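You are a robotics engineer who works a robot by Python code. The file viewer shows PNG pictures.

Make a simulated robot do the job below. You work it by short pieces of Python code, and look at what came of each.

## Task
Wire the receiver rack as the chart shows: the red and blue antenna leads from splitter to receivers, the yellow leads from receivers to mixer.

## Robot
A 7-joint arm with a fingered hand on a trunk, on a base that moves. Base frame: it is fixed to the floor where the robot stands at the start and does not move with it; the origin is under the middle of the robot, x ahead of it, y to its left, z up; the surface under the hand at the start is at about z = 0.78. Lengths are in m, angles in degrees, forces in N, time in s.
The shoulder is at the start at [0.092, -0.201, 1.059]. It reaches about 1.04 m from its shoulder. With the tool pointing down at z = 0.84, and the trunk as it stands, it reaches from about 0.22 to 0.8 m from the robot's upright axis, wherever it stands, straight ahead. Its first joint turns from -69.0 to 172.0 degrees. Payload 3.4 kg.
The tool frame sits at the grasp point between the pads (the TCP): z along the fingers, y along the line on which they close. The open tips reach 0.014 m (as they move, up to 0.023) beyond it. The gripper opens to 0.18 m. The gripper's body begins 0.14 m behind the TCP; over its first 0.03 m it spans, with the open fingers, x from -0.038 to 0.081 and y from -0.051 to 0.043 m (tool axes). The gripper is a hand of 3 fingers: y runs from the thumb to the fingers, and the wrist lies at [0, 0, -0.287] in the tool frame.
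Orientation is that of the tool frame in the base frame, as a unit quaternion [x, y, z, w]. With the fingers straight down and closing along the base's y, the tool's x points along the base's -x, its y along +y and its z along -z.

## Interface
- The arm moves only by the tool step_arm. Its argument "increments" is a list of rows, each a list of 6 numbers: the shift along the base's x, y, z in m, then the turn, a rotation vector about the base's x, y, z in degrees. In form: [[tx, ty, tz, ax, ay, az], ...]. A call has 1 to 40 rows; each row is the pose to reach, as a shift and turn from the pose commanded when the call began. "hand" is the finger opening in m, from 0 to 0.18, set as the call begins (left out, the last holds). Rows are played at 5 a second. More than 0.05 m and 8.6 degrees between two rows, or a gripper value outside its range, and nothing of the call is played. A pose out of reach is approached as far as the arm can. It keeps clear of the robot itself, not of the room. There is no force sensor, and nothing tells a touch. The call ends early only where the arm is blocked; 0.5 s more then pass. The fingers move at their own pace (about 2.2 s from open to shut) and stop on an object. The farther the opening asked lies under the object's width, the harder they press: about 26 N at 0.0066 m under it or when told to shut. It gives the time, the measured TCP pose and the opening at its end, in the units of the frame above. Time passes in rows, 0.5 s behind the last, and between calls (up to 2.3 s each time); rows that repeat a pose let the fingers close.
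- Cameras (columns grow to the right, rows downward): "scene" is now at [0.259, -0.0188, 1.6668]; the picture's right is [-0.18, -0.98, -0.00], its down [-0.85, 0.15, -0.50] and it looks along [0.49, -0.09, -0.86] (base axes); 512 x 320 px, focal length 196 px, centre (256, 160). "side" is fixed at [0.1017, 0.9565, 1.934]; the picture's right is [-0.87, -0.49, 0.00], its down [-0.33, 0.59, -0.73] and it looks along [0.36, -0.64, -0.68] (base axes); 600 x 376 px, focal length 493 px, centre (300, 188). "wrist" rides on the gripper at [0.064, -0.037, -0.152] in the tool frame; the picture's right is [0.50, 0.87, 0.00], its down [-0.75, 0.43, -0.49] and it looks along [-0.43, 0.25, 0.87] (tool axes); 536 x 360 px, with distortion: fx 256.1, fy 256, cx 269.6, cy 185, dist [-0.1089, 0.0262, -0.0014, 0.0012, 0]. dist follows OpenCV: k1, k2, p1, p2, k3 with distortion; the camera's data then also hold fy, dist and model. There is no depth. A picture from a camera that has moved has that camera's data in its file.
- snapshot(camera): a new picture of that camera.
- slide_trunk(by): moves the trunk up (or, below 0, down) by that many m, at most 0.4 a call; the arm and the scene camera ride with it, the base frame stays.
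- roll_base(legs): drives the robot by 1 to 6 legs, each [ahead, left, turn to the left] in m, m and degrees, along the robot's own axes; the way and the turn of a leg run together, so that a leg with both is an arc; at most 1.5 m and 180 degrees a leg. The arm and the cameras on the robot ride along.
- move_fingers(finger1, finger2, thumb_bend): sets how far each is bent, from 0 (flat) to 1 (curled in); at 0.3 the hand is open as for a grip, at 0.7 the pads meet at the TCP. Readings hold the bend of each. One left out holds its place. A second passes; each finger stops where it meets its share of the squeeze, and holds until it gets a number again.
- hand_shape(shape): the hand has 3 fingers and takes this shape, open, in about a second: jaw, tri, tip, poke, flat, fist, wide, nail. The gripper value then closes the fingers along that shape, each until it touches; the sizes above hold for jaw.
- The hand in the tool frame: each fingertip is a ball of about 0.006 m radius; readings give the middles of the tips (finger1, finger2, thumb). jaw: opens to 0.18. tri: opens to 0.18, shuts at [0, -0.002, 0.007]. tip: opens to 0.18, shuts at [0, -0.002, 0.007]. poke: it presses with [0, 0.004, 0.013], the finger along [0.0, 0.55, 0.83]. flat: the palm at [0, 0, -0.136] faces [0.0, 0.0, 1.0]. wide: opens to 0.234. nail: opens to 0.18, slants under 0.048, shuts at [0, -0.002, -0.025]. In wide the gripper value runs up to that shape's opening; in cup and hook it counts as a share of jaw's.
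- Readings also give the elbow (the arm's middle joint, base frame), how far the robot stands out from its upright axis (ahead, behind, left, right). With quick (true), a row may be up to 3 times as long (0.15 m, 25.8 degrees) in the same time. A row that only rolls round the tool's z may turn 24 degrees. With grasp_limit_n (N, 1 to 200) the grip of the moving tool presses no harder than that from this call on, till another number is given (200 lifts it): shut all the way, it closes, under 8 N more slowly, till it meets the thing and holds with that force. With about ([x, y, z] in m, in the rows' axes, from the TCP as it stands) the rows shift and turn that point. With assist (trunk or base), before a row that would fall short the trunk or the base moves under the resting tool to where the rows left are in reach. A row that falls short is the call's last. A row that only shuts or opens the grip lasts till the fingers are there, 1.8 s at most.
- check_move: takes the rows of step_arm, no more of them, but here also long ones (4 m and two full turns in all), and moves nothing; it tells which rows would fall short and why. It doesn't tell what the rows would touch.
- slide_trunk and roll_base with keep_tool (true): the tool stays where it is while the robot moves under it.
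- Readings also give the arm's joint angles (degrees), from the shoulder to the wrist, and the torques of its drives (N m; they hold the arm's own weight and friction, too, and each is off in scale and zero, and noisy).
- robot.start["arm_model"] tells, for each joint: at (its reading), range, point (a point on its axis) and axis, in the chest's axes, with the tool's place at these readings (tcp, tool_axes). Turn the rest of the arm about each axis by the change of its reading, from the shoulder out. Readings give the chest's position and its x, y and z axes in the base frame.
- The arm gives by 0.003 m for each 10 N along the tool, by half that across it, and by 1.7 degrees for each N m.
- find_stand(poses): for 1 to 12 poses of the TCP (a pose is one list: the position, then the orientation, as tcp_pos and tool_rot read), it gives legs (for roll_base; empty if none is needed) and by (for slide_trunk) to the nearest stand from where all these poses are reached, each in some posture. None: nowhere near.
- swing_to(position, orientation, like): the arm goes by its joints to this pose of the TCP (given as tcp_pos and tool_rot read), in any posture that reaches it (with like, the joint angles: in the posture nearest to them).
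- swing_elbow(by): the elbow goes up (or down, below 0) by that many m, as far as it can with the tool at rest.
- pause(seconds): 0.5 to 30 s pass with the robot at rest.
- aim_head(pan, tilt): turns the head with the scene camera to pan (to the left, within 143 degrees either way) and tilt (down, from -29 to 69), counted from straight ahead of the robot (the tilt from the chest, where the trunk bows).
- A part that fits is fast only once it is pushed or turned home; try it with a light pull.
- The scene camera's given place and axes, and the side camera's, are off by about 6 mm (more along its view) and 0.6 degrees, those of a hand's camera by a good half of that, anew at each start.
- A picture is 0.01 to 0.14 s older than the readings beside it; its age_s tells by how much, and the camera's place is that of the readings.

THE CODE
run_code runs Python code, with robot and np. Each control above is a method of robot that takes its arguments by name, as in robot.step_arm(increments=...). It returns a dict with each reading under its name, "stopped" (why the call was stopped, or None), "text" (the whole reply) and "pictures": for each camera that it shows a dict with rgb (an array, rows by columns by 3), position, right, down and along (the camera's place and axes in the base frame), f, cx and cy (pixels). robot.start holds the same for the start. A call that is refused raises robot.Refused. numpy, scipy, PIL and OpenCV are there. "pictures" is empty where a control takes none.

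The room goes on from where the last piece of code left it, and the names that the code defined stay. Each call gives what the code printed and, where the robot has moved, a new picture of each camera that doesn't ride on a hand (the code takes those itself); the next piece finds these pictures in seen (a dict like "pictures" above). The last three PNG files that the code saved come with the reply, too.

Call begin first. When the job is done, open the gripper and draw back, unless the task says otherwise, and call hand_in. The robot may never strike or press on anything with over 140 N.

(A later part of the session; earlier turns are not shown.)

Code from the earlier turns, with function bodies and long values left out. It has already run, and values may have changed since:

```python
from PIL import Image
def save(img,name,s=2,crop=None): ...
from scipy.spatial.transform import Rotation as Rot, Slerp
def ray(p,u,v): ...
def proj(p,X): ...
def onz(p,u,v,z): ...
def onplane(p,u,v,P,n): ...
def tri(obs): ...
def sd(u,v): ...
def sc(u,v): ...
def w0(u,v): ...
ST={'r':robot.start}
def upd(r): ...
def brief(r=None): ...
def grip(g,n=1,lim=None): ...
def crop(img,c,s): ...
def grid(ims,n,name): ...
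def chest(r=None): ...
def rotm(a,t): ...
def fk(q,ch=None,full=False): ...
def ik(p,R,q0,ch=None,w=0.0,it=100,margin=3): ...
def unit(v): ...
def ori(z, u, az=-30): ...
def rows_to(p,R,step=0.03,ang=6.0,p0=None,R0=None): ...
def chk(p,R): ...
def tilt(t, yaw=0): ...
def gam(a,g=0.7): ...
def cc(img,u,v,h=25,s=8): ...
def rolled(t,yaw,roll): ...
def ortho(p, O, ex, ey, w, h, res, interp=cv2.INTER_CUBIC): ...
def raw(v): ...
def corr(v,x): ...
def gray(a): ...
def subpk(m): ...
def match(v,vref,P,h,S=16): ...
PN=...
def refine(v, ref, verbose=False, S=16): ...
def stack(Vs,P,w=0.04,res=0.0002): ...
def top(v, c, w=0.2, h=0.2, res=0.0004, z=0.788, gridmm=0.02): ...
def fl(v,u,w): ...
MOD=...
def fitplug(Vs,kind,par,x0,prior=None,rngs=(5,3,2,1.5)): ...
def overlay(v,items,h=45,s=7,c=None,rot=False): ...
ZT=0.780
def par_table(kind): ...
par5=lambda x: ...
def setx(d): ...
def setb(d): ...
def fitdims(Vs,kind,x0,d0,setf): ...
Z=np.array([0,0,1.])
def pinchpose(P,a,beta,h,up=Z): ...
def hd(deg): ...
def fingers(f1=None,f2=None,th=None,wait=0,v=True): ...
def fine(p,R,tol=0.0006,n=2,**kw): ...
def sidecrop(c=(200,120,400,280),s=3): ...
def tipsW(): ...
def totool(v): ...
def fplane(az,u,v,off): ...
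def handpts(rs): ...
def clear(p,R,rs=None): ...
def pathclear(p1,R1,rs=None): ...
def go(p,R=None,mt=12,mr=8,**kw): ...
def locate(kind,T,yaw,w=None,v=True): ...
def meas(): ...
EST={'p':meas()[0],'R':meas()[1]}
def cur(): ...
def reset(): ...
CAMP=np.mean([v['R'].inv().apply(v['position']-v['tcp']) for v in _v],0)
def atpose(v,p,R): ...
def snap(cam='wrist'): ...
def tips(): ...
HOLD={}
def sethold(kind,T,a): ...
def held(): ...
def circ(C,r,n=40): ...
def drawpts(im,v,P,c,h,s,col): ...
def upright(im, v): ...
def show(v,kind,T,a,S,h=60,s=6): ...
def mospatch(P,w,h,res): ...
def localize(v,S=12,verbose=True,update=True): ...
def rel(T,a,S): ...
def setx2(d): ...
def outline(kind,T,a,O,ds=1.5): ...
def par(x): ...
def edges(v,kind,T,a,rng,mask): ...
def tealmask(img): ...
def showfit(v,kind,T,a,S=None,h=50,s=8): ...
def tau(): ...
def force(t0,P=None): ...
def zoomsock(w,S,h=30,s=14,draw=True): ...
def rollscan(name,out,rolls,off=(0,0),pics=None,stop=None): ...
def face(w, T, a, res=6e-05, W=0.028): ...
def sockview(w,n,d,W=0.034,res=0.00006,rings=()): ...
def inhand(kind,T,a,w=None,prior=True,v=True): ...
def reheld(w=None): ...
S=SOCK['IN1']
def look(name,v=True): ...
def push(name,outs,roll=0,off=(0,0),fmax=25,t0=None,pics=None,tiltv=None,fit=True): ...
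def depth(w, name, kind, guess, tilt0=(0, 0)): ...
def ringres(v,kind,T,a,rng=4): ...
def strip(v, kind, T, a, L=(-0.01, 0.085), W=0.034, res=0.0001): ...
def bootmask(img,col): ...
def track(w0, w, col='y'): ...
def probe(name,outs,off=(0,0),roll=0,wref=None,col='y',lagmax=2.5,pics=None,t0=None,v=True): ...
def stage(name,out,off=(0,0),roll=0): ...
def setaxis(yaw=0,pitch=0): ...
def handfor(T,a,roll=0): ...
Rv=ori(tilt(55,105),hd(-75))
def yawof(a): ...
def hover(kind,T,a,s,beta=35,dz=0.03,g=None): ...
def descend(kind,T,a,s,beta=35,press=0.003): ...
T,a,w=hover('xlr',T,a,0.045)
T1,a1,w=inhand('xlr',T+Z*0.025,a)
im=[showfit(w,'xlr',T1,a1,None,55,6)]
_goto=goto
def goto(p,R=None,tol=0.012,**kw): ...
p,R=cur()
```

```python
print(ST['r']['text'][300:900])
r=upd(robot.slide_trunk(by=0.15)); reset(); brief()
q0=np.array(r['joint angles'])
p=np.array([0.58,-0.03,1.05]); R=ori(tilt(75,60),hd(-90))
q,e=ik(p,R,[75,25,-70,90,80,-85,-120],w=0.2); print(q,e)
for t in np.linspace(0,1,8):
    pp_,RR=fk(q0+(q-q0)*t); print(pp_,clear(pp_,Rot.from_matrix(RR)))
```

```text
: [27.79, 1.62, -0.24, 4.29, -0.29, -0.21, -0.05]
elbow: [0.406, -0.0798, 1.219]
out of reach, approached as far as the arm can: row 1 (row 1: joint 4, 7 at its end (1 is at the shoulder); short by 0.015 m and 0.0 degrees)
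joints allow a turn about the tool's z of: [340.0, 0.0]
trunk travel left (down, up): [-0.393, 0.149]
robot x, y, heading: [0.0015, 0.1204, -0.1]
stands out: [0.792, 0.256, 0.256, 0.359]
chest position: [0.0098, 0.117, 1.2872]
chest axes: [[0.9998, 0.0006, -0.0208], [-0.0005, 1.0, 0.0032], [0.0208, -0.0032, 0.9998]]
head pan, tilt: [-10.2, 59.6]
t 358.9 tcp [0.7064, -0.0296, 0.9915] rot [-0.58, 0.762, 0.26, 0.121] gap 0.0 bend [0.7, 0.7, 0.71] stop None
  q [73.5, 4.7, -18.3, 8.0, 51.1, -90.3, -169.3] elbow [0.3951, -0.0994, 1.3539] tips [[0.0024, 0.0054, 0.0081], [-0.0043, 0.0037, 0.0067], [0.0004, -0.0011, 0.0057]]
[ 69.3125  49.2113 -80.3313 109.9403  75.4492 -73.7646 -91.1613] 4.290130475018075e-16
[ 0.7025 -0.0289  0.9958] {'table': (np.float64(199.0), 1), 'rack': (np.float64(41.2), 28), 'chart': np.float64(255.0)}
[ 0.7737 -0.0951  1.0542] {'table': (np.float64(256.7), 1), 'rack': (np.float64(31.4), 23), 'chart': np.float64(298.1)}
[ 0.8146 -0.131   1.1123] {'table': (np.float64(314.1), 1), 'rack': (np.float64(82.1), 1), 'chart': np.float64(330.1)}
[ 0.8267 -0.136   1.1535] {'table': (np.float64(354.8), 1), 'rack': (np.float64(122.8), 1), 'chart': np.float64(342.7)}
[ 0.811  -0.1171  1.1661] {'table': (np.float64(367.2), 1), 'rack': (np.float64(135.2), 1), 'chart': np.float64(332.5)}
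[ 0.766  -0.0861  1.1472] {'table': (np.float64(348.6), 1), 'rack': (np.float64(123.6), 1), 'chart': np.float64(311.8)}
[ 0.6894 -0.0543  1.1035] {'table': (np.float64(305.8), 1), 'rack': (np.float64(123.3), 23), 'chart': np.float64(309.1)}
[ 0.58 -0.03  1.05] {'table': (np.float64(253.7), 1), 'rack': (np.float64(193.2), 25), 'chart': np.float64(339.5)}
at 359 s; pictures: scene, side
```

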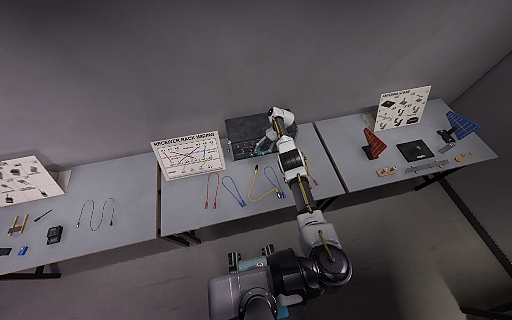

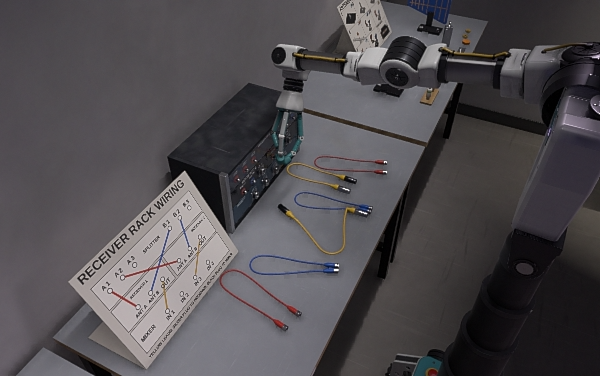

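```python
r=upd(robot.roll_base(legs=[[-0.18,0,0]])); reset(); brief()
p=np.array([0.42,-0.03,1.08]); R=ori(tilt(70,30),hd(-90))
q,e=ik(p,R,[70,45,-85,105,60,-73,-90],w=0.2); print(q,e)
r=upd(robot.swing_to(position=list(p),orientation=list(R.as_quat()),like=[float(x) for x in q])); reset(); brief()
r=upd(robot.slide_trunk(by=-0.14)); reset()
r=upd(robot.roll_base(legs=[[0.20,0,0]])); reset(); brief(); print(r['robot x, y, heading'],r['chest position'])
```

```text
t 361.0 tcp [0.5272, -0.0286, 0.9911] rot [-0.581, 0.762, 0.26, 0.12] gap 0.0 bend [0.7, 0.7, 0.71] stop None
  q [73.5, 4.6, -18.3, 8.0, 51.1, -90.3, -169.3] elbow [0.2169, -0.1021, 1.3561] tips [[0.0024, 0.0054, 0.0081], [-0.0043, 0.0037, 0.0067], [0.0004, -0.0011, 0.0057]]
[ 71.6212  51.0498 -83.1307 116.3404  64.5428 -72.084  -84.6139] 2.1212955615418364e-16
t 364.8 tcp [0.4195, -0.0321, 1.0796] rot [-0.503, 0.847, -0.002, 0.173] gap 0.0 bend [0.7, 0.7, 0.71] stop None
  q [70.5, 50.6, -81.5, 116.7, 64.0, -73.5, -84.2] elbow [0.0949, -0.3563, 1.3488] tips [[0.0024, 0.0054, 0.0081], [-0.0043, 0.0037, 0.0067], [0.0004, -0.0011, 0.0057]]
t 369.4 tcp [0.6222, -0.0299, 0.9407] rot [-0.503, 0.847, -0.002, 0.173] gap 0.0 bend [0.7, 0.7, 0.71] stop None
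  q [61.1, 48.7, -69.0, 117.2, 60.6, -80.2, -87.2] elbow [0.2935, -0.3513, 1.1687] tips [[0.0024, 0.0054, 0.0081], [-0.0043, 0.0037, 0.0067], [0.0004, -0.0011, 0.0057]]
[0.0196, 0.1164, 0.2] [0.0282, 0.1159, 1.2941]
at 369 s; pictures: scene, side
```

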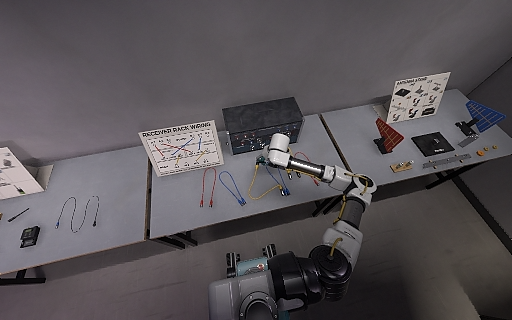

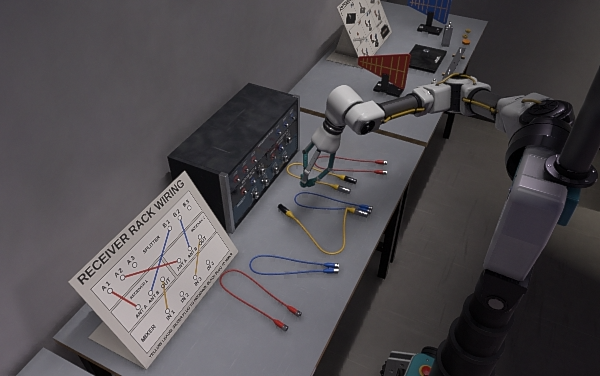

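```python
def reach(p1,R1):
    p0,R0=cur(); q=np.array(ST['r']['joint angles']); worst=[]
    for t in np.linspace(0,1,9)[1:]:
        q,e=ik(p0+(np.array(p1)-p0)*t,Rot.from_rotvec((R1*R0.inv()).as_rotvec()*t)*R0,q,it=30,margin=2)
        if e>0.002 or q[3]<32: return 'reach: t %.2f q %s e %.3f'%(t,q.round(0),e)
    return None
def go(p,R=None,mt=12,mr=8,**kw):
    if R is None: R=cur()[1]
    c=pathclear(p,R); c0=clear(*cur())
    if c['table']<min(mt,c0['table'][0]-1) or c['rack']<min(mr,c0['rack'][0]-1) or c['chart']<10: raise Exception('clearance '+str(c))
    m=reach(p,R)
    if m: raise Exception(m)
    return goto(p,R,**kw)
grip(0.034,2)
T,a,w=hover('xlr',np.array([0.7145,-0.024,0.7895]),hd(-21),0.045)
p,R=descend('xlr',T,a,0.045,press=0.002)
grip(0.022,2); print(tips()); grip(0.0,5); print(tips()); wa=snap()
goto(p+Z*0.025,R,step=0.006); print(tips())
T1,a1,w=inhand('xlr',T+Z*0.025,a); sethold('xlr',T1,a1); print(HOLD)
im=[showfit(w,'xlr',T1,a1,None,55,6)]
p,R=handfor(S-PN*0.07,PN); go(p,R,step=0.012,ang=4)
T1,a1,w=look('IN1'); im+=[showfit(w,'xlr',T1,a1,S,55,6)]
grid(im,2,'a.png')
```

```text
xlr tip [ 0.7161 -0.0235  0.7895] yaw -20.0 e 0.28
down [ 0.   0.  -0.6] [[20.1, 11.0, 6.8], [-20.0, 11.3, 7.0], [0.4, -23.5, 7.2]]
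[[15.8, 8.7, 8.0], [-16.0, 8.8, 8.4], [0.3, -18.5, 8.0]]
[[12.3, 5.4, 7.1], [-11.6, 4.6, 6.8], [-0.4, -4.5, 4.1]]
meas-goal mm [-0.6 -0.2 -0. ] deg [-0.08  0.19 -0.07] q [52.2, 30.8, -97.4, 99.8, -3.7, -85.8, -70.4] 
[[0.9, -12.3, 3.6], [15.3, 2.9, 0.5], [0.4, 5.9, 4.2]]
plug tip [ 0.7133 -0.0323  0.8269] yaw -23.3 pitch 0.2 | pinch s 41.8 lat -0.0 up 2.4 thumb s 46.6 D 10.0 e 0.03
{'kind': 'xlr', 'T': array([ 0.0091, -0.0272,  0.0373]), 'a': array([ 0.0567, -0.5759,  0.8156])}
meas-goal mm [-0.   1.5  0.8] deg [ 0.03 -0.23 -0.09] q [54.8, 43.9, -101.6, 103.6, -12.1, -55.1, -77.2] 
plug tip [ 0.7164 -0.0056  0.8305] yaw -7.9 pitch 8.1 | pinch s 33.2 lat -0.0 up 2.6 thumb s 40.6 D 8.5 e 0.13
   IN1 out 78.7 right 3.9 up 4.7 | yaw -10.5 pitch 8.1 | hold [ 14.7 -25.6  27.1] [ 0.231 -0.674  0.701]
at 384 s; pictures: scene, side, a.png
```

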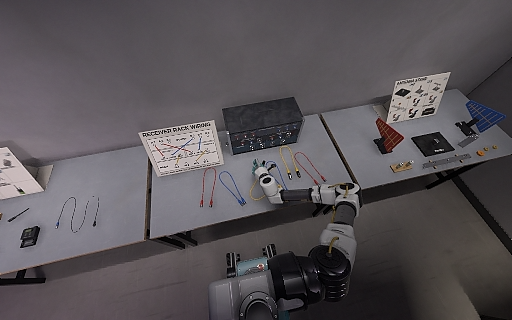

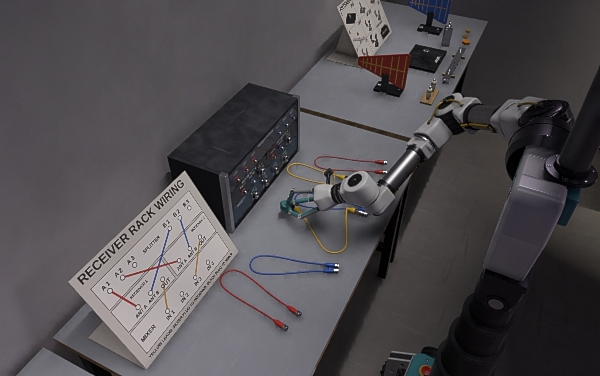

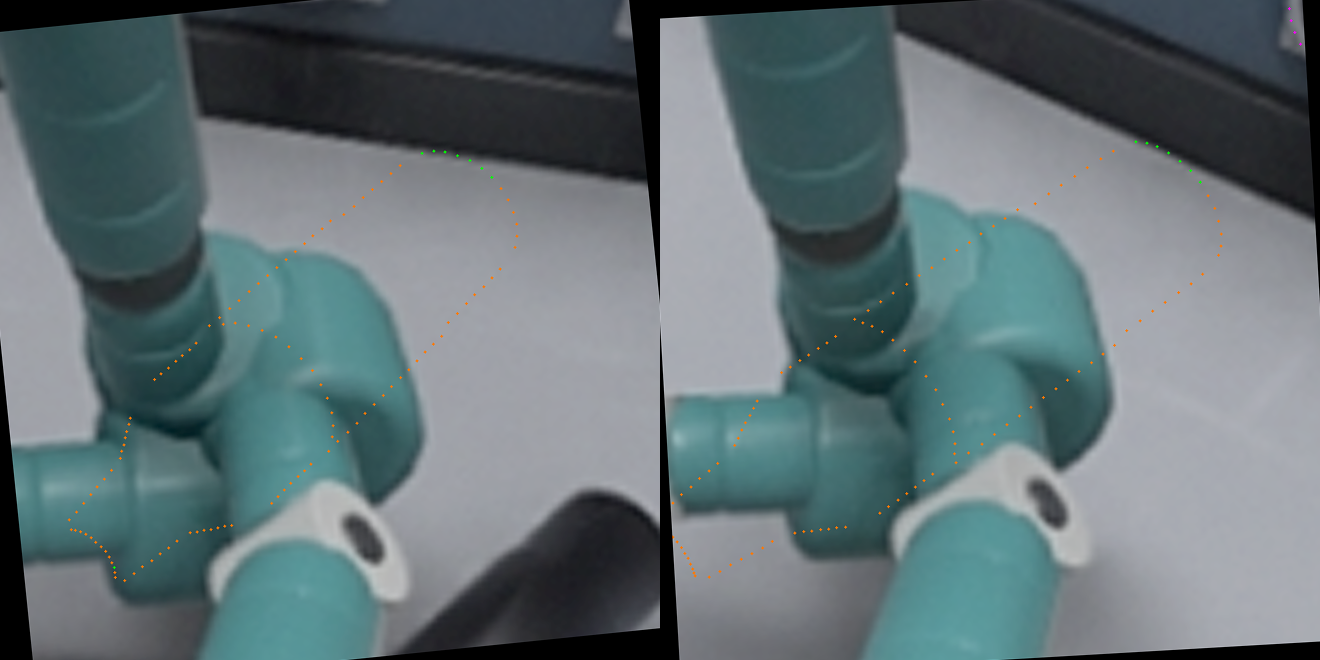

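```python
grip(0.034,3); print(tips())
p,R=pinchpose(T-a*0.045,a,35,0.0155); go(p+Z*0.04,R,step=0.015)
w=snap(); Image.fromarray(top(w,T,0.16,0.16,0.0003)).save('b.png')
T,a,w=locate('xlr',T,yawof(a),w)
Image.fromarray(showfit(w,'xlr',T,a,None,55,6)).save('a.png')
```

```text
[[19.9, 12.5, 7.1], [-19.4, 10.9, 6.8], [0.0, -22.9, 6.6]]
meas-goal mm [-0.7 -0.8 -0.4] deg [0.06 0.17 0.  ] q [53.0, 31.8, -96.8, 101.9, -3.0, -86.7, -71.1] 
numpy/_core/fromnumeric.py:3860: RuntimeWarning: Mean of empty slice.
  return _methods._mean(a, axis=axis, dtype=dtype,
numpy/_core/_methods.py:144: RuntimeWarning: invalid value encountered in scalar divide
  ret = ret.dtype.type(ret / rcount)
xlr tip [0.5184 0.048  0.7895] yaw -26.1 e nan
at 389 s; pictures: scene, side, b.png, a.png
```

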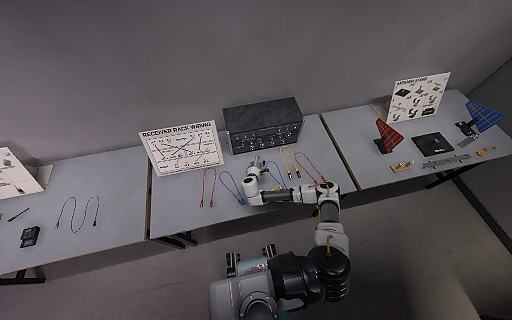

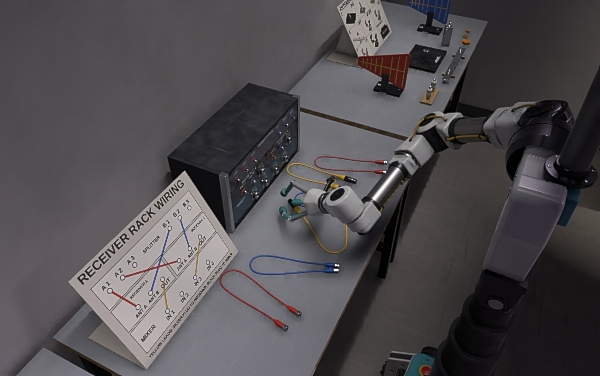

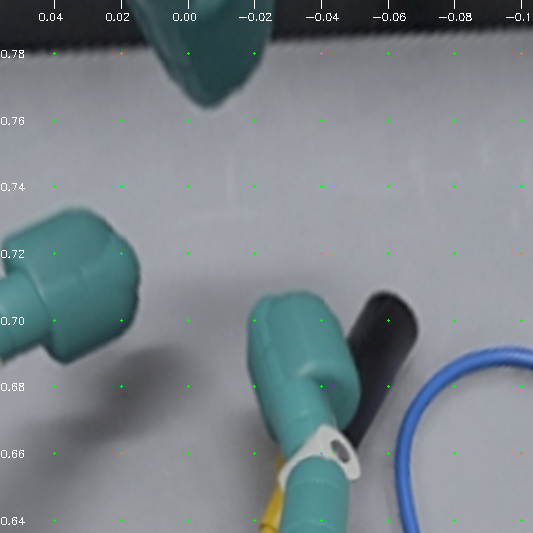

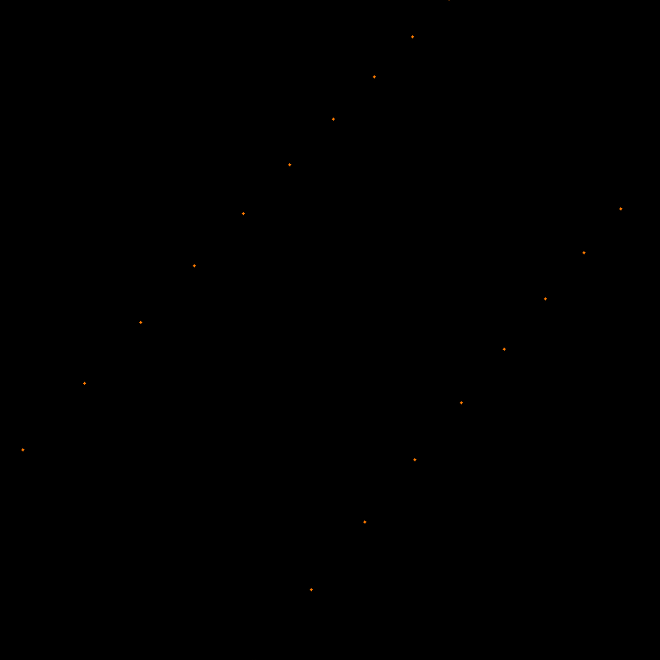

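```python
Rd=ori([0,0,-1],hd(-100))
p,R=cur(); go(p+Z*0.04,R,v=False); go([0.64,-0.10,0.87],Rd,v=False); grip(0.0,3)
go([0.65,-0.10,0.83],Rd,v=False); w=snap(); im=[top(w,(0.63,-0.1),0.26,0.26,0.0004)]
goto([0.65,-0.105,0.7945],Rd,step=0.01)
goto([0.635,-0.16,0.7945],Rd,step=0.008)
goto([0.635,-0.15,0.7945],Rd,step=0.008,v=False)
goto([0.635,-0.15,0.85],Rd,step=0.015,v=False)
grip(0.12,3); go([0.63,-0.1,0.93],Rd,v=False)
w=snap(); im+=[top(w,(0.6,-0.08),0.4,0.4,0.0005,gridmm=0.05)]
grid(im,2,'a.png')
```

```text
meas-goal mm [0.9 0.8 1.4] deg [-0.26  0.01 -0.1 ] q [58.2, 36.0, -71.4, 84.2, 64.0, -85.8, -94.9] 
meas-goal mm [-0.2  0.9  0.8] deg [-0.1  -0.05 -0.1 ] q [56.4, 42.5, -70.0, 87.1, 65.1, -84.5, -98.3]
at 403 s; pictures: scene, side, a.png
```

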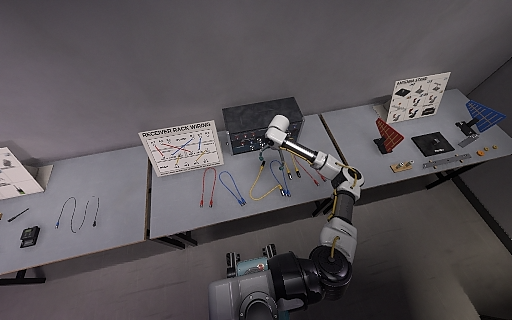

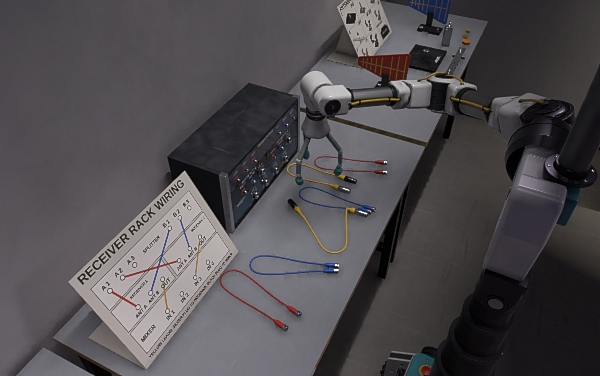

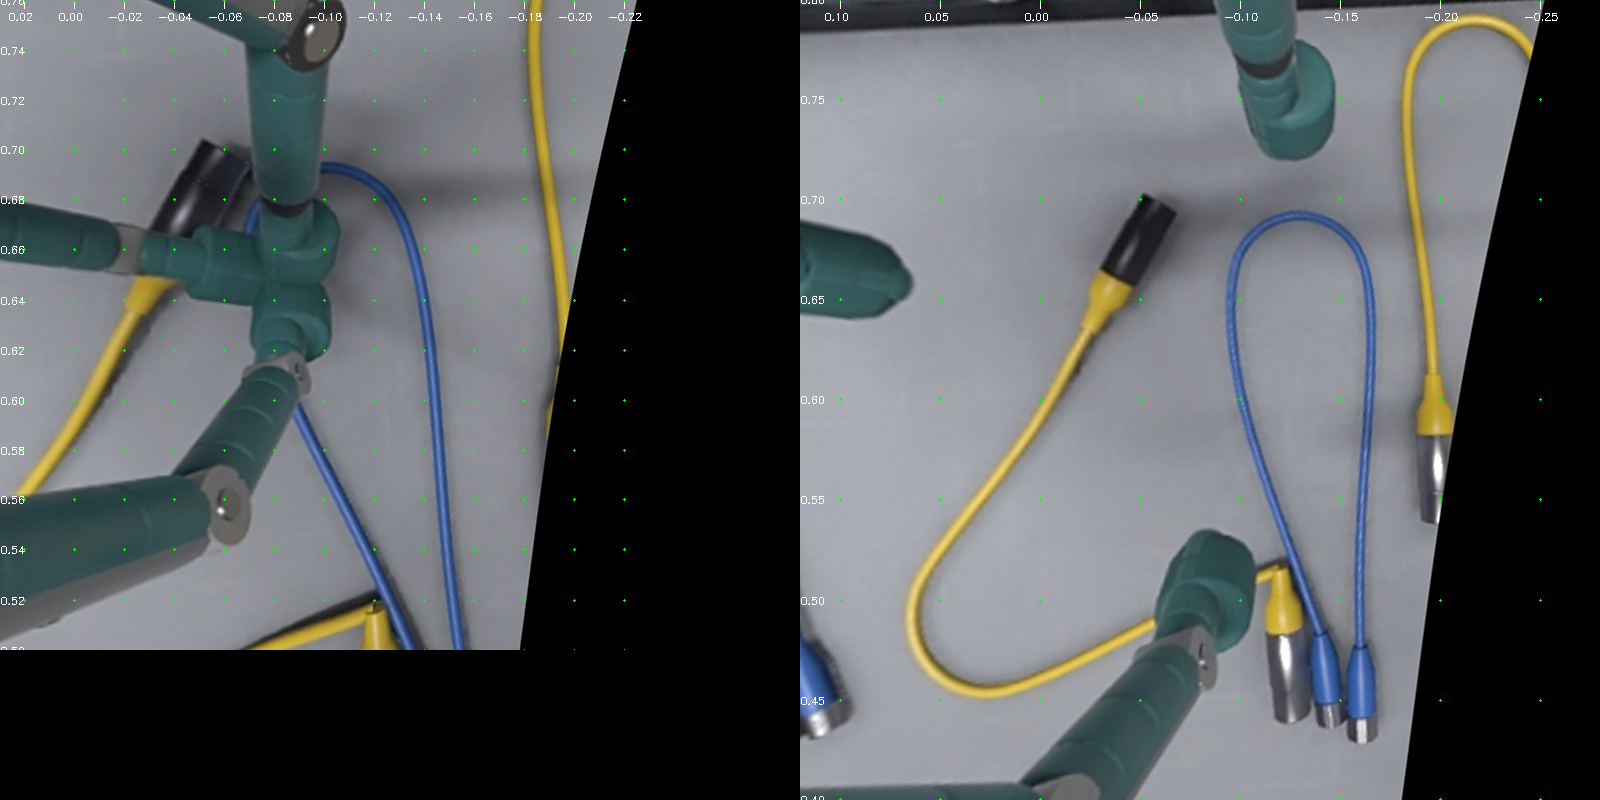

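```python
T,a,w=locate('xlr',[0.697,-0.06],-29,w)
grip(0.08,2)
go([0.685,-0.085,0.85],ori(tilt(60,85),hd(-110)),step=0.02)
w=snap(); T,a,w=locate('xlr',T,yawof(a),w); im=[face(w,T,a)]
go([0.66,-0.06,0.88],ori(tilt(65,30),hd(-100)),step=0.02,v=False)
def descend(kind,T,a,s,beta=35,F=3.5):
    h=MOD[kind]['R']/1000+0.006
    p,R=pinchpose(T-a*s,a,beta,h)
    rr=np.linalg.norm(np.array(ST['r']['fingertips'])[:2,:2],axis=1).mean()
    zb=(p+R.apply([0,rr/2,0.007]))[2]-ZT
    p=p+Z*(0.0075-zb)
    goto(p+Z*0.008,R,step=0.008,v=False); goto(p+Z*0.004,R,step=0.004,v=False); t0=tau()
    return lower(t0,F,p-Z*0.008),t0
def lower(t0,F,pmin):
    p,R=cur()
    while True:
        f=force(t0)[2]
        if f<-F or p[2]<pmin[2]: break
        p=p-Z*0.0015; goto(p,R,gain=0,v=False)
    print('down F %.1f'%f,'ball z',((tipsW()[:2,2]-ZT)*1000).round(1),tips()); return p
def cage(a):
    tp=tipsW(); d=tp[2]-(tp[0]+tp[1])/2; return round(float(np.linalg.norm(d-a*(d@a))*1000),1),round(float(np.linalg.norm(tp[0]-tp[1])*500),1)
grip(0.034,3)
T,a,w=hover('xlr',T,a,0.045)
p,t0=descend('xlr',T,a,0.045,F=3)
grip(0.024,2); print(tips()); p=lower(t0,5,p-Z*0.005)
grip(0.0,5); print(tips(),cage(a),force(t0)); w=snap()
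grid(im+[showfit(w,'xlr',T,a,None,55,5)],2,'a.png')
```

```text
xlr tip [ 0.6978 -0.061   0.7895] yaw -30.1 e 0.21
meas-goal mm [ 0.4 -0.2  1.6] deg [ 0.22 -0.24  0.2 ] q [54.8, 40.0, -54.2, 76.2, 87.1, -77.1, -103.4] 
xlr tip [ 0.6981 -0.0611  0.7895] yaw -30.0 e 0.26
xlr tip [ 0.6978 -0.0608  0.7895] yaw -29.8 e 0.24
down F -5.3 ball z [4.1 4.4] [[20.1, 10.7, 7.1], [-20.2, 10.3, 7.1], [0.4, -23.6, 7.7]]
[[12.6, 5.9, 5.8], [-12.9, 5.9, 4.1], [-0.1, -13.2, 4.5]]
down F -6.4 ball z [4.1 4.4] [[14.3, 7.0, 7.1], [-15.4, 6.7, 7.0], [0.5, -18.9, 6.1]]
[[11.4, 5.5, 6.9], [-12.2, 5.6, 5.9], [-0.1, -10.5, 4.6]] (14.2, 11.8) [-1.2479 -0.0499 -4.5981]
at 423 s; pictures: scene, side, a.png
```

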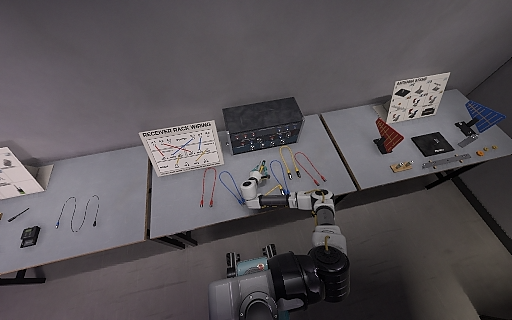

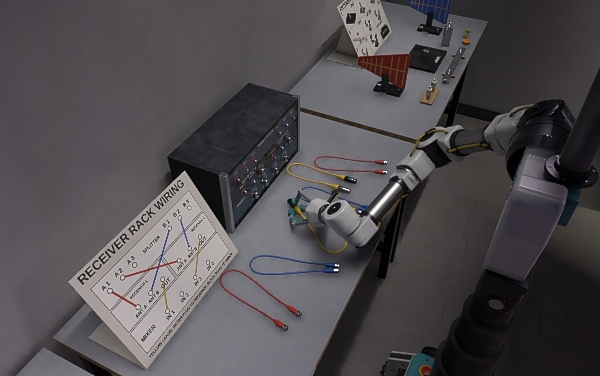

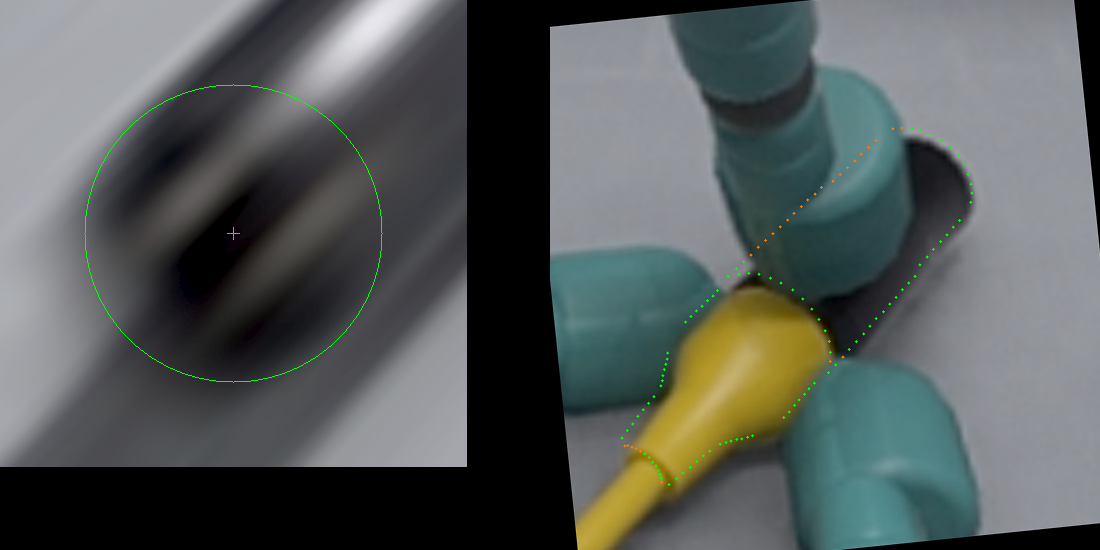

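```python
def check_held():
    tp=np.array(ST['r']['fingertips'])
    if tp[0,0]-tp[1,0]<0.012: raise Exception('lost it '+str(tips()))
p,R=cur(); goto(p+Z*0.012,R,step=0.004); print(tips(),cage(a)); check_held()
goto(p+Z*0.03,R,step=0.006); print(tips(),cage(a)); check_held()
T1,a1,w=inhand('xlr',T+Z*0.026,a); sethold('xlr',T1,a1); print(HOLD)
im=[showfit(w,'xlr',T1,a1,None,55,6)]
p,R=handfor(S-PN*0.07,PN); go(p,R,step=0.012,ang=4); check_held()
T1,a1,w=look('IN1'); im+=[showfit(w,'xlr',T1,a1,S,55,6)]; print(tips(),cage(a1))
grid(im,2,'a.png')
```

```text
meas-goal mm [1.2 0.8 0.3] deg [-0.06  0.14  0.15] q [46.7, 29.0, -92.5, 96.1, -5.2, -91.5, -67.6] 
[[13.2, 5.0, 6.7], [-12.1, 5.7, 5.6], [0.7, -10.5, 4.8]] (13.8, 12.7)
meas-goal mm [ 0.7 -0.9  0.9] deg [-0.06  0.14  0.15] q [47.5, 29.7, -91.6, 98.7, -4.4, -93.3, -69.0] 
[[13.2, 7.4, 7.2], [-10.6, 6.1, 6.0], [0.7, -10.5, 4.8]] (15.2, 11.9)
plug tip [ 0.6993 -0.0623  0.8139] yaw -29.7 pitch -2.3 | pinch s 45.6 lat -0.9 up 0.8 thumb s 37.8 D 14.7 e 0.23
{'kind': 'xlr', 'T': array([ 0.0005, -0.0186,  0.0446]), 'a': array([ 0.0016, -0.5406,  0.8413])}
meas-goal mm [ 0.1 -0.6  0.6] deg [-0.02  0.23  0.1 ] q [51.5, 43.1, -98.0, 104.3, -14.0, -60.7, -79.1] 
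plug tip [ 0.7255 -0.0007  0.8227] yaw 2.1 pitch -3.5 | pinch s 45.9 lat -1.1 up 0.3 thumb s 39.6 D 14.4 e 0.23
   IN1 out 69.5 right -0.5 up -3.1 | yaw -0.5 pitch -3.5 | hold [  0.7 -16.2  46.4] [ 0.012 -0.491  0.871]
[[13.2, 7.4, 7.2], [-10.6, 6.1, 6.0], [-0.2, -9.2, 4.9]] (14.8, 11.9)
at 427 s; pictures: scene, side, a.png
```

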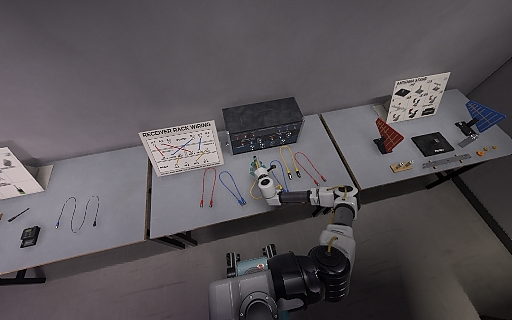

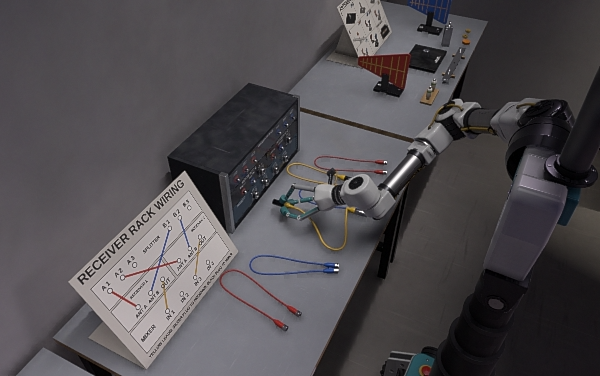

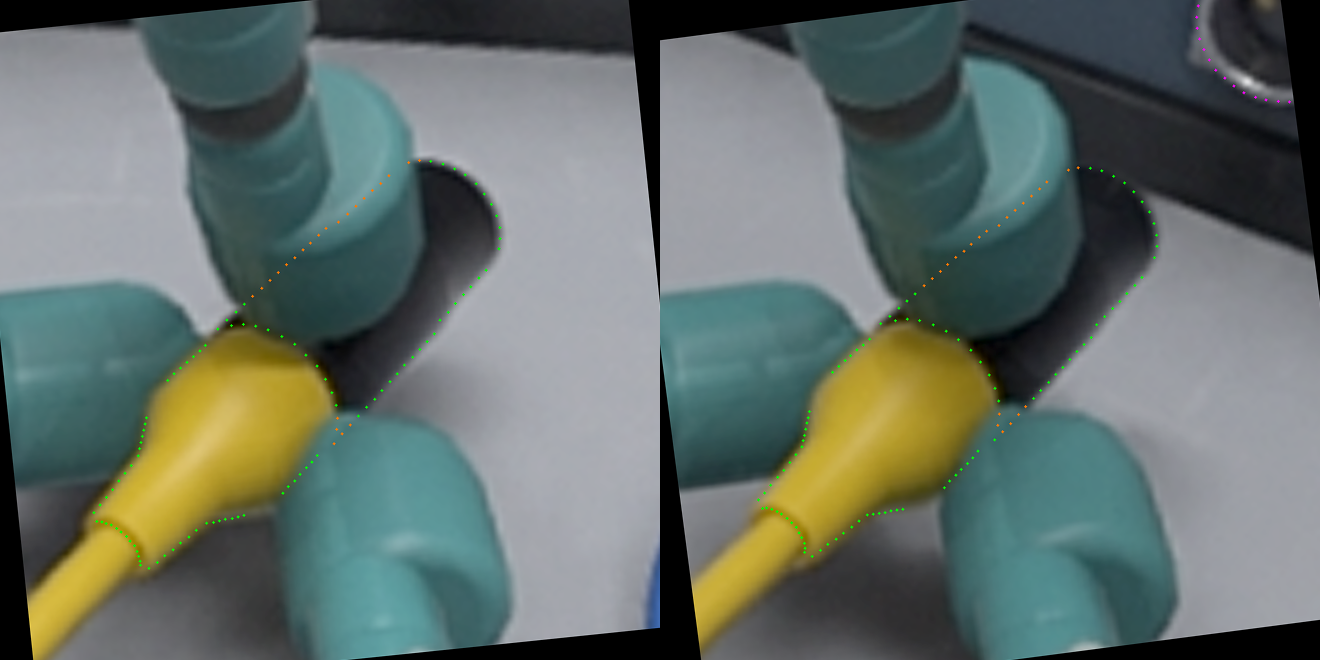

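```python
def rayfix(x,ref=10.0,rot=0.5):
    p,R=cur(); ry=unit(HOLD['T']-CAMP); d=ry*(x-ref)/1000/(R.apply(ry)@PN)
    L=0.044 if HOLD['kind']=='xlr' else 0.027
    HOLD['T']=HOLD['T']+d; HOLD['a']=unit(HOLD['a']*L+rot*d); print('ray fix mm',(d*1000).round(1))
stage('IN1',45); T1,a1,w=look('IN1')
wref=stage('IN1',17); pp=[]
log=probe('IN1',[14,12,11,10,9,8,7,6,5],wref=wref,pics=pp,lagmax=1.5)
im=[sockview(pp[-1],'IN1',0.010,rings=(9,13),res=0.00007)]
x=np.mean([l[1] for l in log[-2:]]); stage('IN1',17); rayfix(x)
wref=stage('IN1',15); pp=[]
log=probe('IN1',[12,10,8,6,4,2,0,-2,-4],wref=wref,pics=pp,lagmax=12)
im+=[sockview(pp[2],'IN1',0.010,rings=(9,13),res=0.00007),sockview(pp[-1],'IN1',0.010,rings=(9,13),res=0.00007)]; print(tips())
grid(im,3,'a.png'); Image.fromarray(showfit(pp[-1],'xlr',*held(),S,55,6)).save('b.png')
```

```text
plug tip [ 0.7479 -0.0006  0.8253] yaw 3.0 pitch -2.4 | pinch s 44.2 lat -0.3 up 2.2 thumb s 38.2 D 13.2 e 0.31
   IN1 out 47.1 right 0.4 up -0.5 | yaw 0.4 pitch -2.4 | hold [  1.4 -15.5  44.9] [ 0.006 -0.458  0.889]
cmd 14.0 F [0. 0. 0.] hand [13.5  0.5  0.2] slip [0. 0.] plug-out 13.5 
cmd 12.0 F [ 1.   0.  -0.5] hand [11.6  0.5 -0.9] slip [-0.   0.3] plug-out 11.6 
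cmd 11.0 F [0.8 0.2 0.2] hand [11.   0.3 -0.7] slip [-0.4  0.3] plug-out 10.6 
cmd 10.0 F [ 2.5  0.1 -0.2] hand [10.9  0.3 -0.4] slip [-0.4  0.4] plug-out 10.5 
cmd 9.0 F [ 5.1 -0.3 -1.1] hand [10.7  0.2 -0.8] slip [0.1 0.4] plug-out 10.8 
ray fix mm [-0.2  0.1  0.7]
cmd 12.0 F [0. 0. 0.] hand [12.2  0.  -0.5] slip [ 0. -0.] plug-out 12.2 
cmd 10.0 F [ 0.1 -0.   0.3] hand [10.5  0.3 -0.6] slip [0.  0.1] plug-out 10.5 
cmd 8.0 F [ 3.2 -0.2  0.3] hand [ 9.9 -0.2 -0.6] slip [0.2 0.1] plug-out 10.0 
cmd 6.0 F [ 6.3 -0.3 -0.9] hand [ 9.9 -0.3 -0.4] slip [0.2 0.2] plug-out 10.0 
cmd 4.0 F [ 9.5 -0.2 -0.8] hand [ 9.2 -0.6 -0.1] slip [ 1.2 -0.1] plug-out 10.3 
cmd 2.0 F [13.5 -0.8 -2.1] hand [ 8.6 -0.6 -0.6] slip [ 1.7 -1. ] plug-out 10.4 
cmd 0.0 F [17.1 -1.6 -2.6] hand [ 8.3 -0.8 -0.4] slip [ 2.4 -1.1] plug-out 10.7 
cmd -2.0 F [31.1 -4.  -6.9] hand [ 3.4 -0.8  0.3] slip [ 8.5 -2.7] plug-out 11.9 
[[12.7, 10.2, 6.0], [-11.2, 8.0, 5.6], [-0.3, -3.6, 2.0]]
at 439 s; pictures: scene, side, a.png, b.png
```

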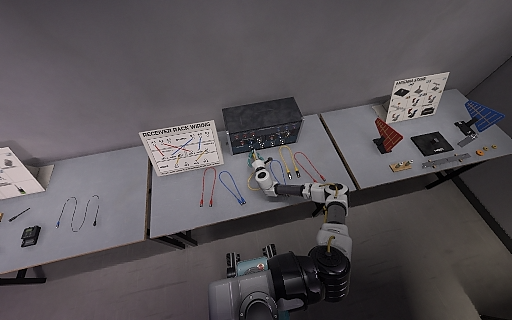

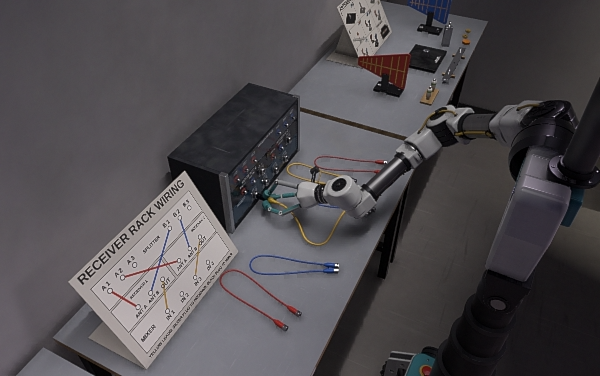

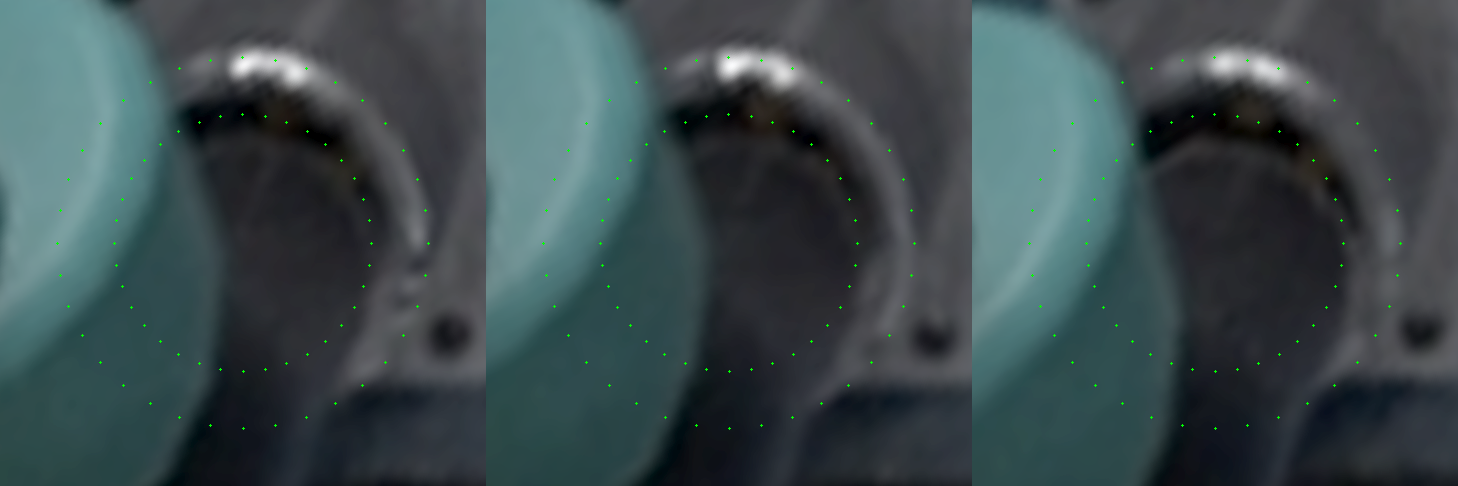

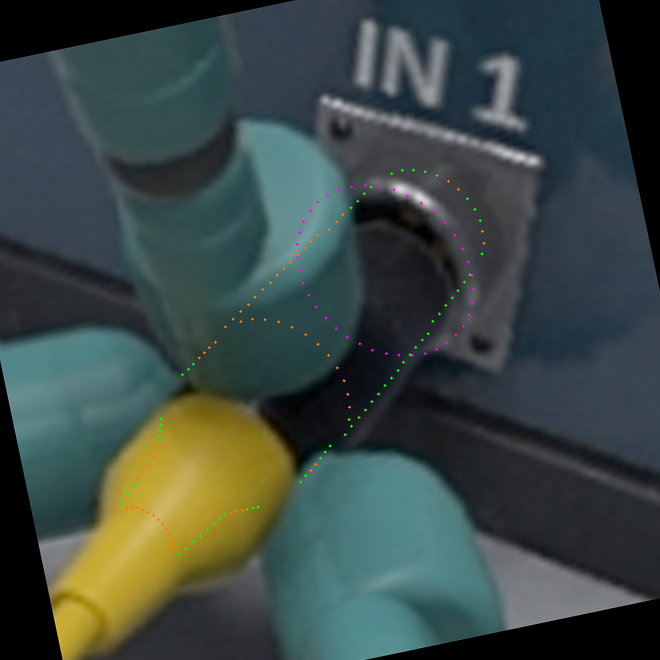

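```python
p,R=cur(); goto(p-PN*0.008,R,step=0.004,gain=0); goto(p-PN*0.02,R,step=0.006); print(tips()); check_held()
goto(p-PN*0.07,R,step=0.012)
HOLD['T']=HOLD['T']-HOLD['a']*0.005
T1,a1,w=look('IN1'); T1,a1,w=look('IN1'); print(tips(),cage(a1))
Image.fromarray(showfit(w,'xlr',T1,a1,S,55,7)).save('a.png')
```

```text
meas-goal mm [1.1 0.1 0.1] deg [-0.34  0.06  0.1 ] q [52.0, 37.5, -96.5, 90.2, -19.9, -53.3, -74.8] 
meas-goal mm [ 7.8  0.1 -0.7] deg [-0.25 -0.3  -0.03] q [52.2, 38.2, -97.5, 91.4, -20.8, -54.2, -73.5] 
[[4.9, 13.1, 5.9], [-14.1, -2.2, 6.5], [0.0, -3.8, 2.3]]
meas-goal mm [ 6.   1.3 -0.5] deg [-0.11 -0.16  0.05] q [48.9, 41.8, -97.9, 99.7, -24.1, -59.6, -73.3] 
plug tip [ 0.7191 -0.0074  0.8384] yaw -1.4 pitch 9.8 | pinch s 29.1 lat -0.0 up 2.5 thumb s 34.3 D 9.3 e 0.41
   IN1 out 76.2 right 5.8 up 12.6 | yaw -4.0 pitch 9.8 | hold [  8.6 -20.2  27.4] [ 0.073 -0.598  0.798]
plug tip [ 0.7138 -0.0102  0.8433] yaw -8.5 pitch 24.6 | pinch s 24.9 lat 0.1 up 2.9 thumb s 33.0 D 7.4 e 0.29
   IN1 out 81.6 right 8.4 up 17.5 | yaw -11.1 pitch 24.6 | hold [ 11.1 -22.2  20.1] [ 0.18  -0.775  0.606]
[[0.7, -11.8, 4.7], [14.8, 2.9, 1.0], [-0.7, 5.1, 4.2]] (9.9, 10.4)
at 444 s; pictures: scene, side, a.png
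```

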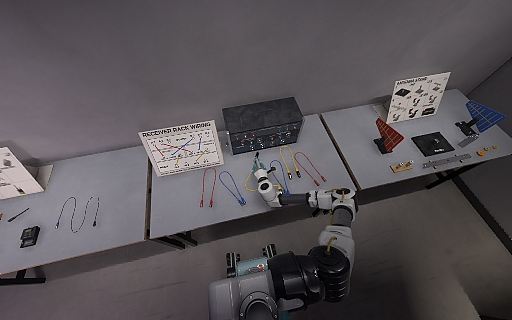

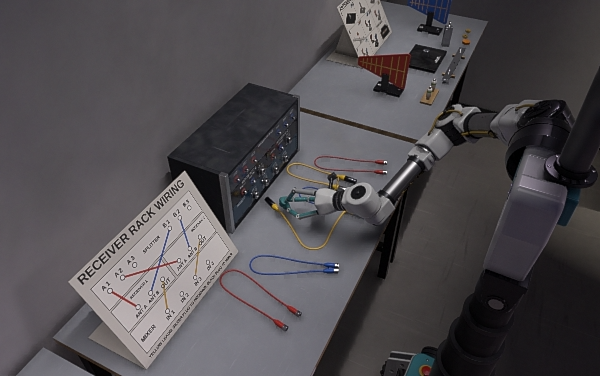

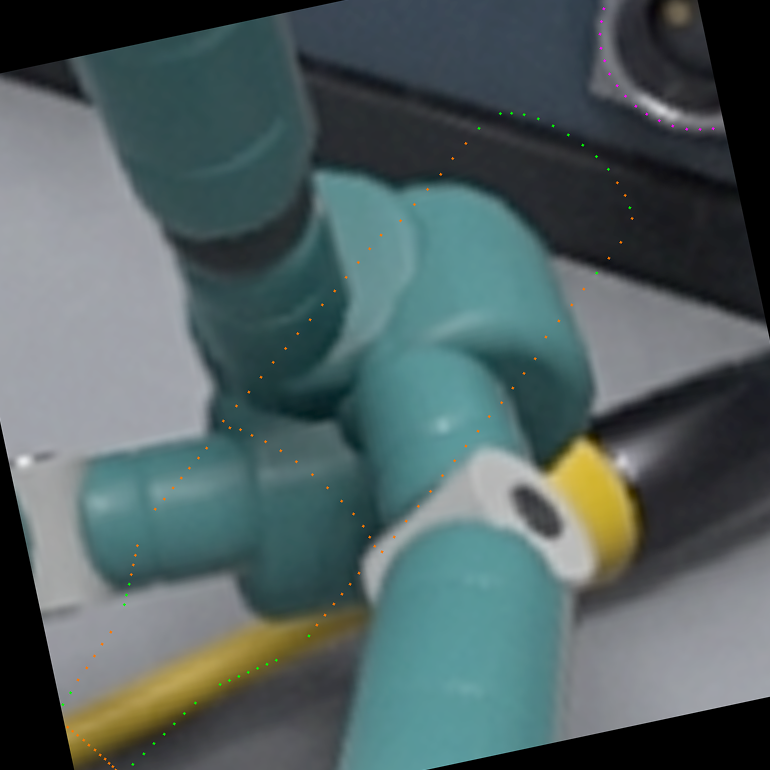

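```python
def _goto(p,R=None,step=0.03,ang=6.0,hand=None,v=True,gain=0.35,**kw):
    if R is None: R=cur()[1]
    p=np.array(p,float)
    if hand is not None: kw['hand']=hand
    while True:
        p0,R0=cur(); rows=rows_to(p,R,step,ang)
        r=upd(robot.step_arm(increments=[[float(x) for x in w] for w in rows[:40]],**kw))
        l=np.array(rows[:40][-1]); pe=p0+l[:3]; Re=Rot.from_rotvec(l[3:],degrees=True)*R0
        pm,Rm=meas(); dp=pm-pe; dr=(Rm*Re.inv()).as_rotvec()
        g=1.0 if (r['stopped'] or (gain>0 and np.linalg.norm(dp)>0.004)) else gain
        EST['p']=pe+g*dp; EST['R']=Rot.from_rotvec(g*dr)*Re
        if len(rows)<=40 or r['stopped'] or 'out of reach' in r['text']: break
    if v or r['stopped']: print('meas-goal mm',((pm-p)*1000).round(1),'q',r['joint angles'],r['stopped'] or '')
    return r
reset(); grip(0.03,3); p,R=cur(); go(p+Z*0.05,R,v=False)
Rd=ori([0,0,-1],hd(180))
def overview(c=(0.6,-0.03),W=0.62,H=0.46,z=1.0,u=180,name='a.png',res=0.0005):
    go([c[0]-0.02,c[1],z],ori(tilt(95,u-180),hd(u)),v=False); fingers(0,0,0,wait=0.6,v=False)
    w=snap(); Image.fromarray(top(w,c,W,H,res,gridmm=0.05)).save(name); return w
go([0.62,-0.03,0.97],ori(tilt(70),hd(-100)),v=False)
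w=overview()
```

```text
at 456 s; pictures: scene, side, a.png
```

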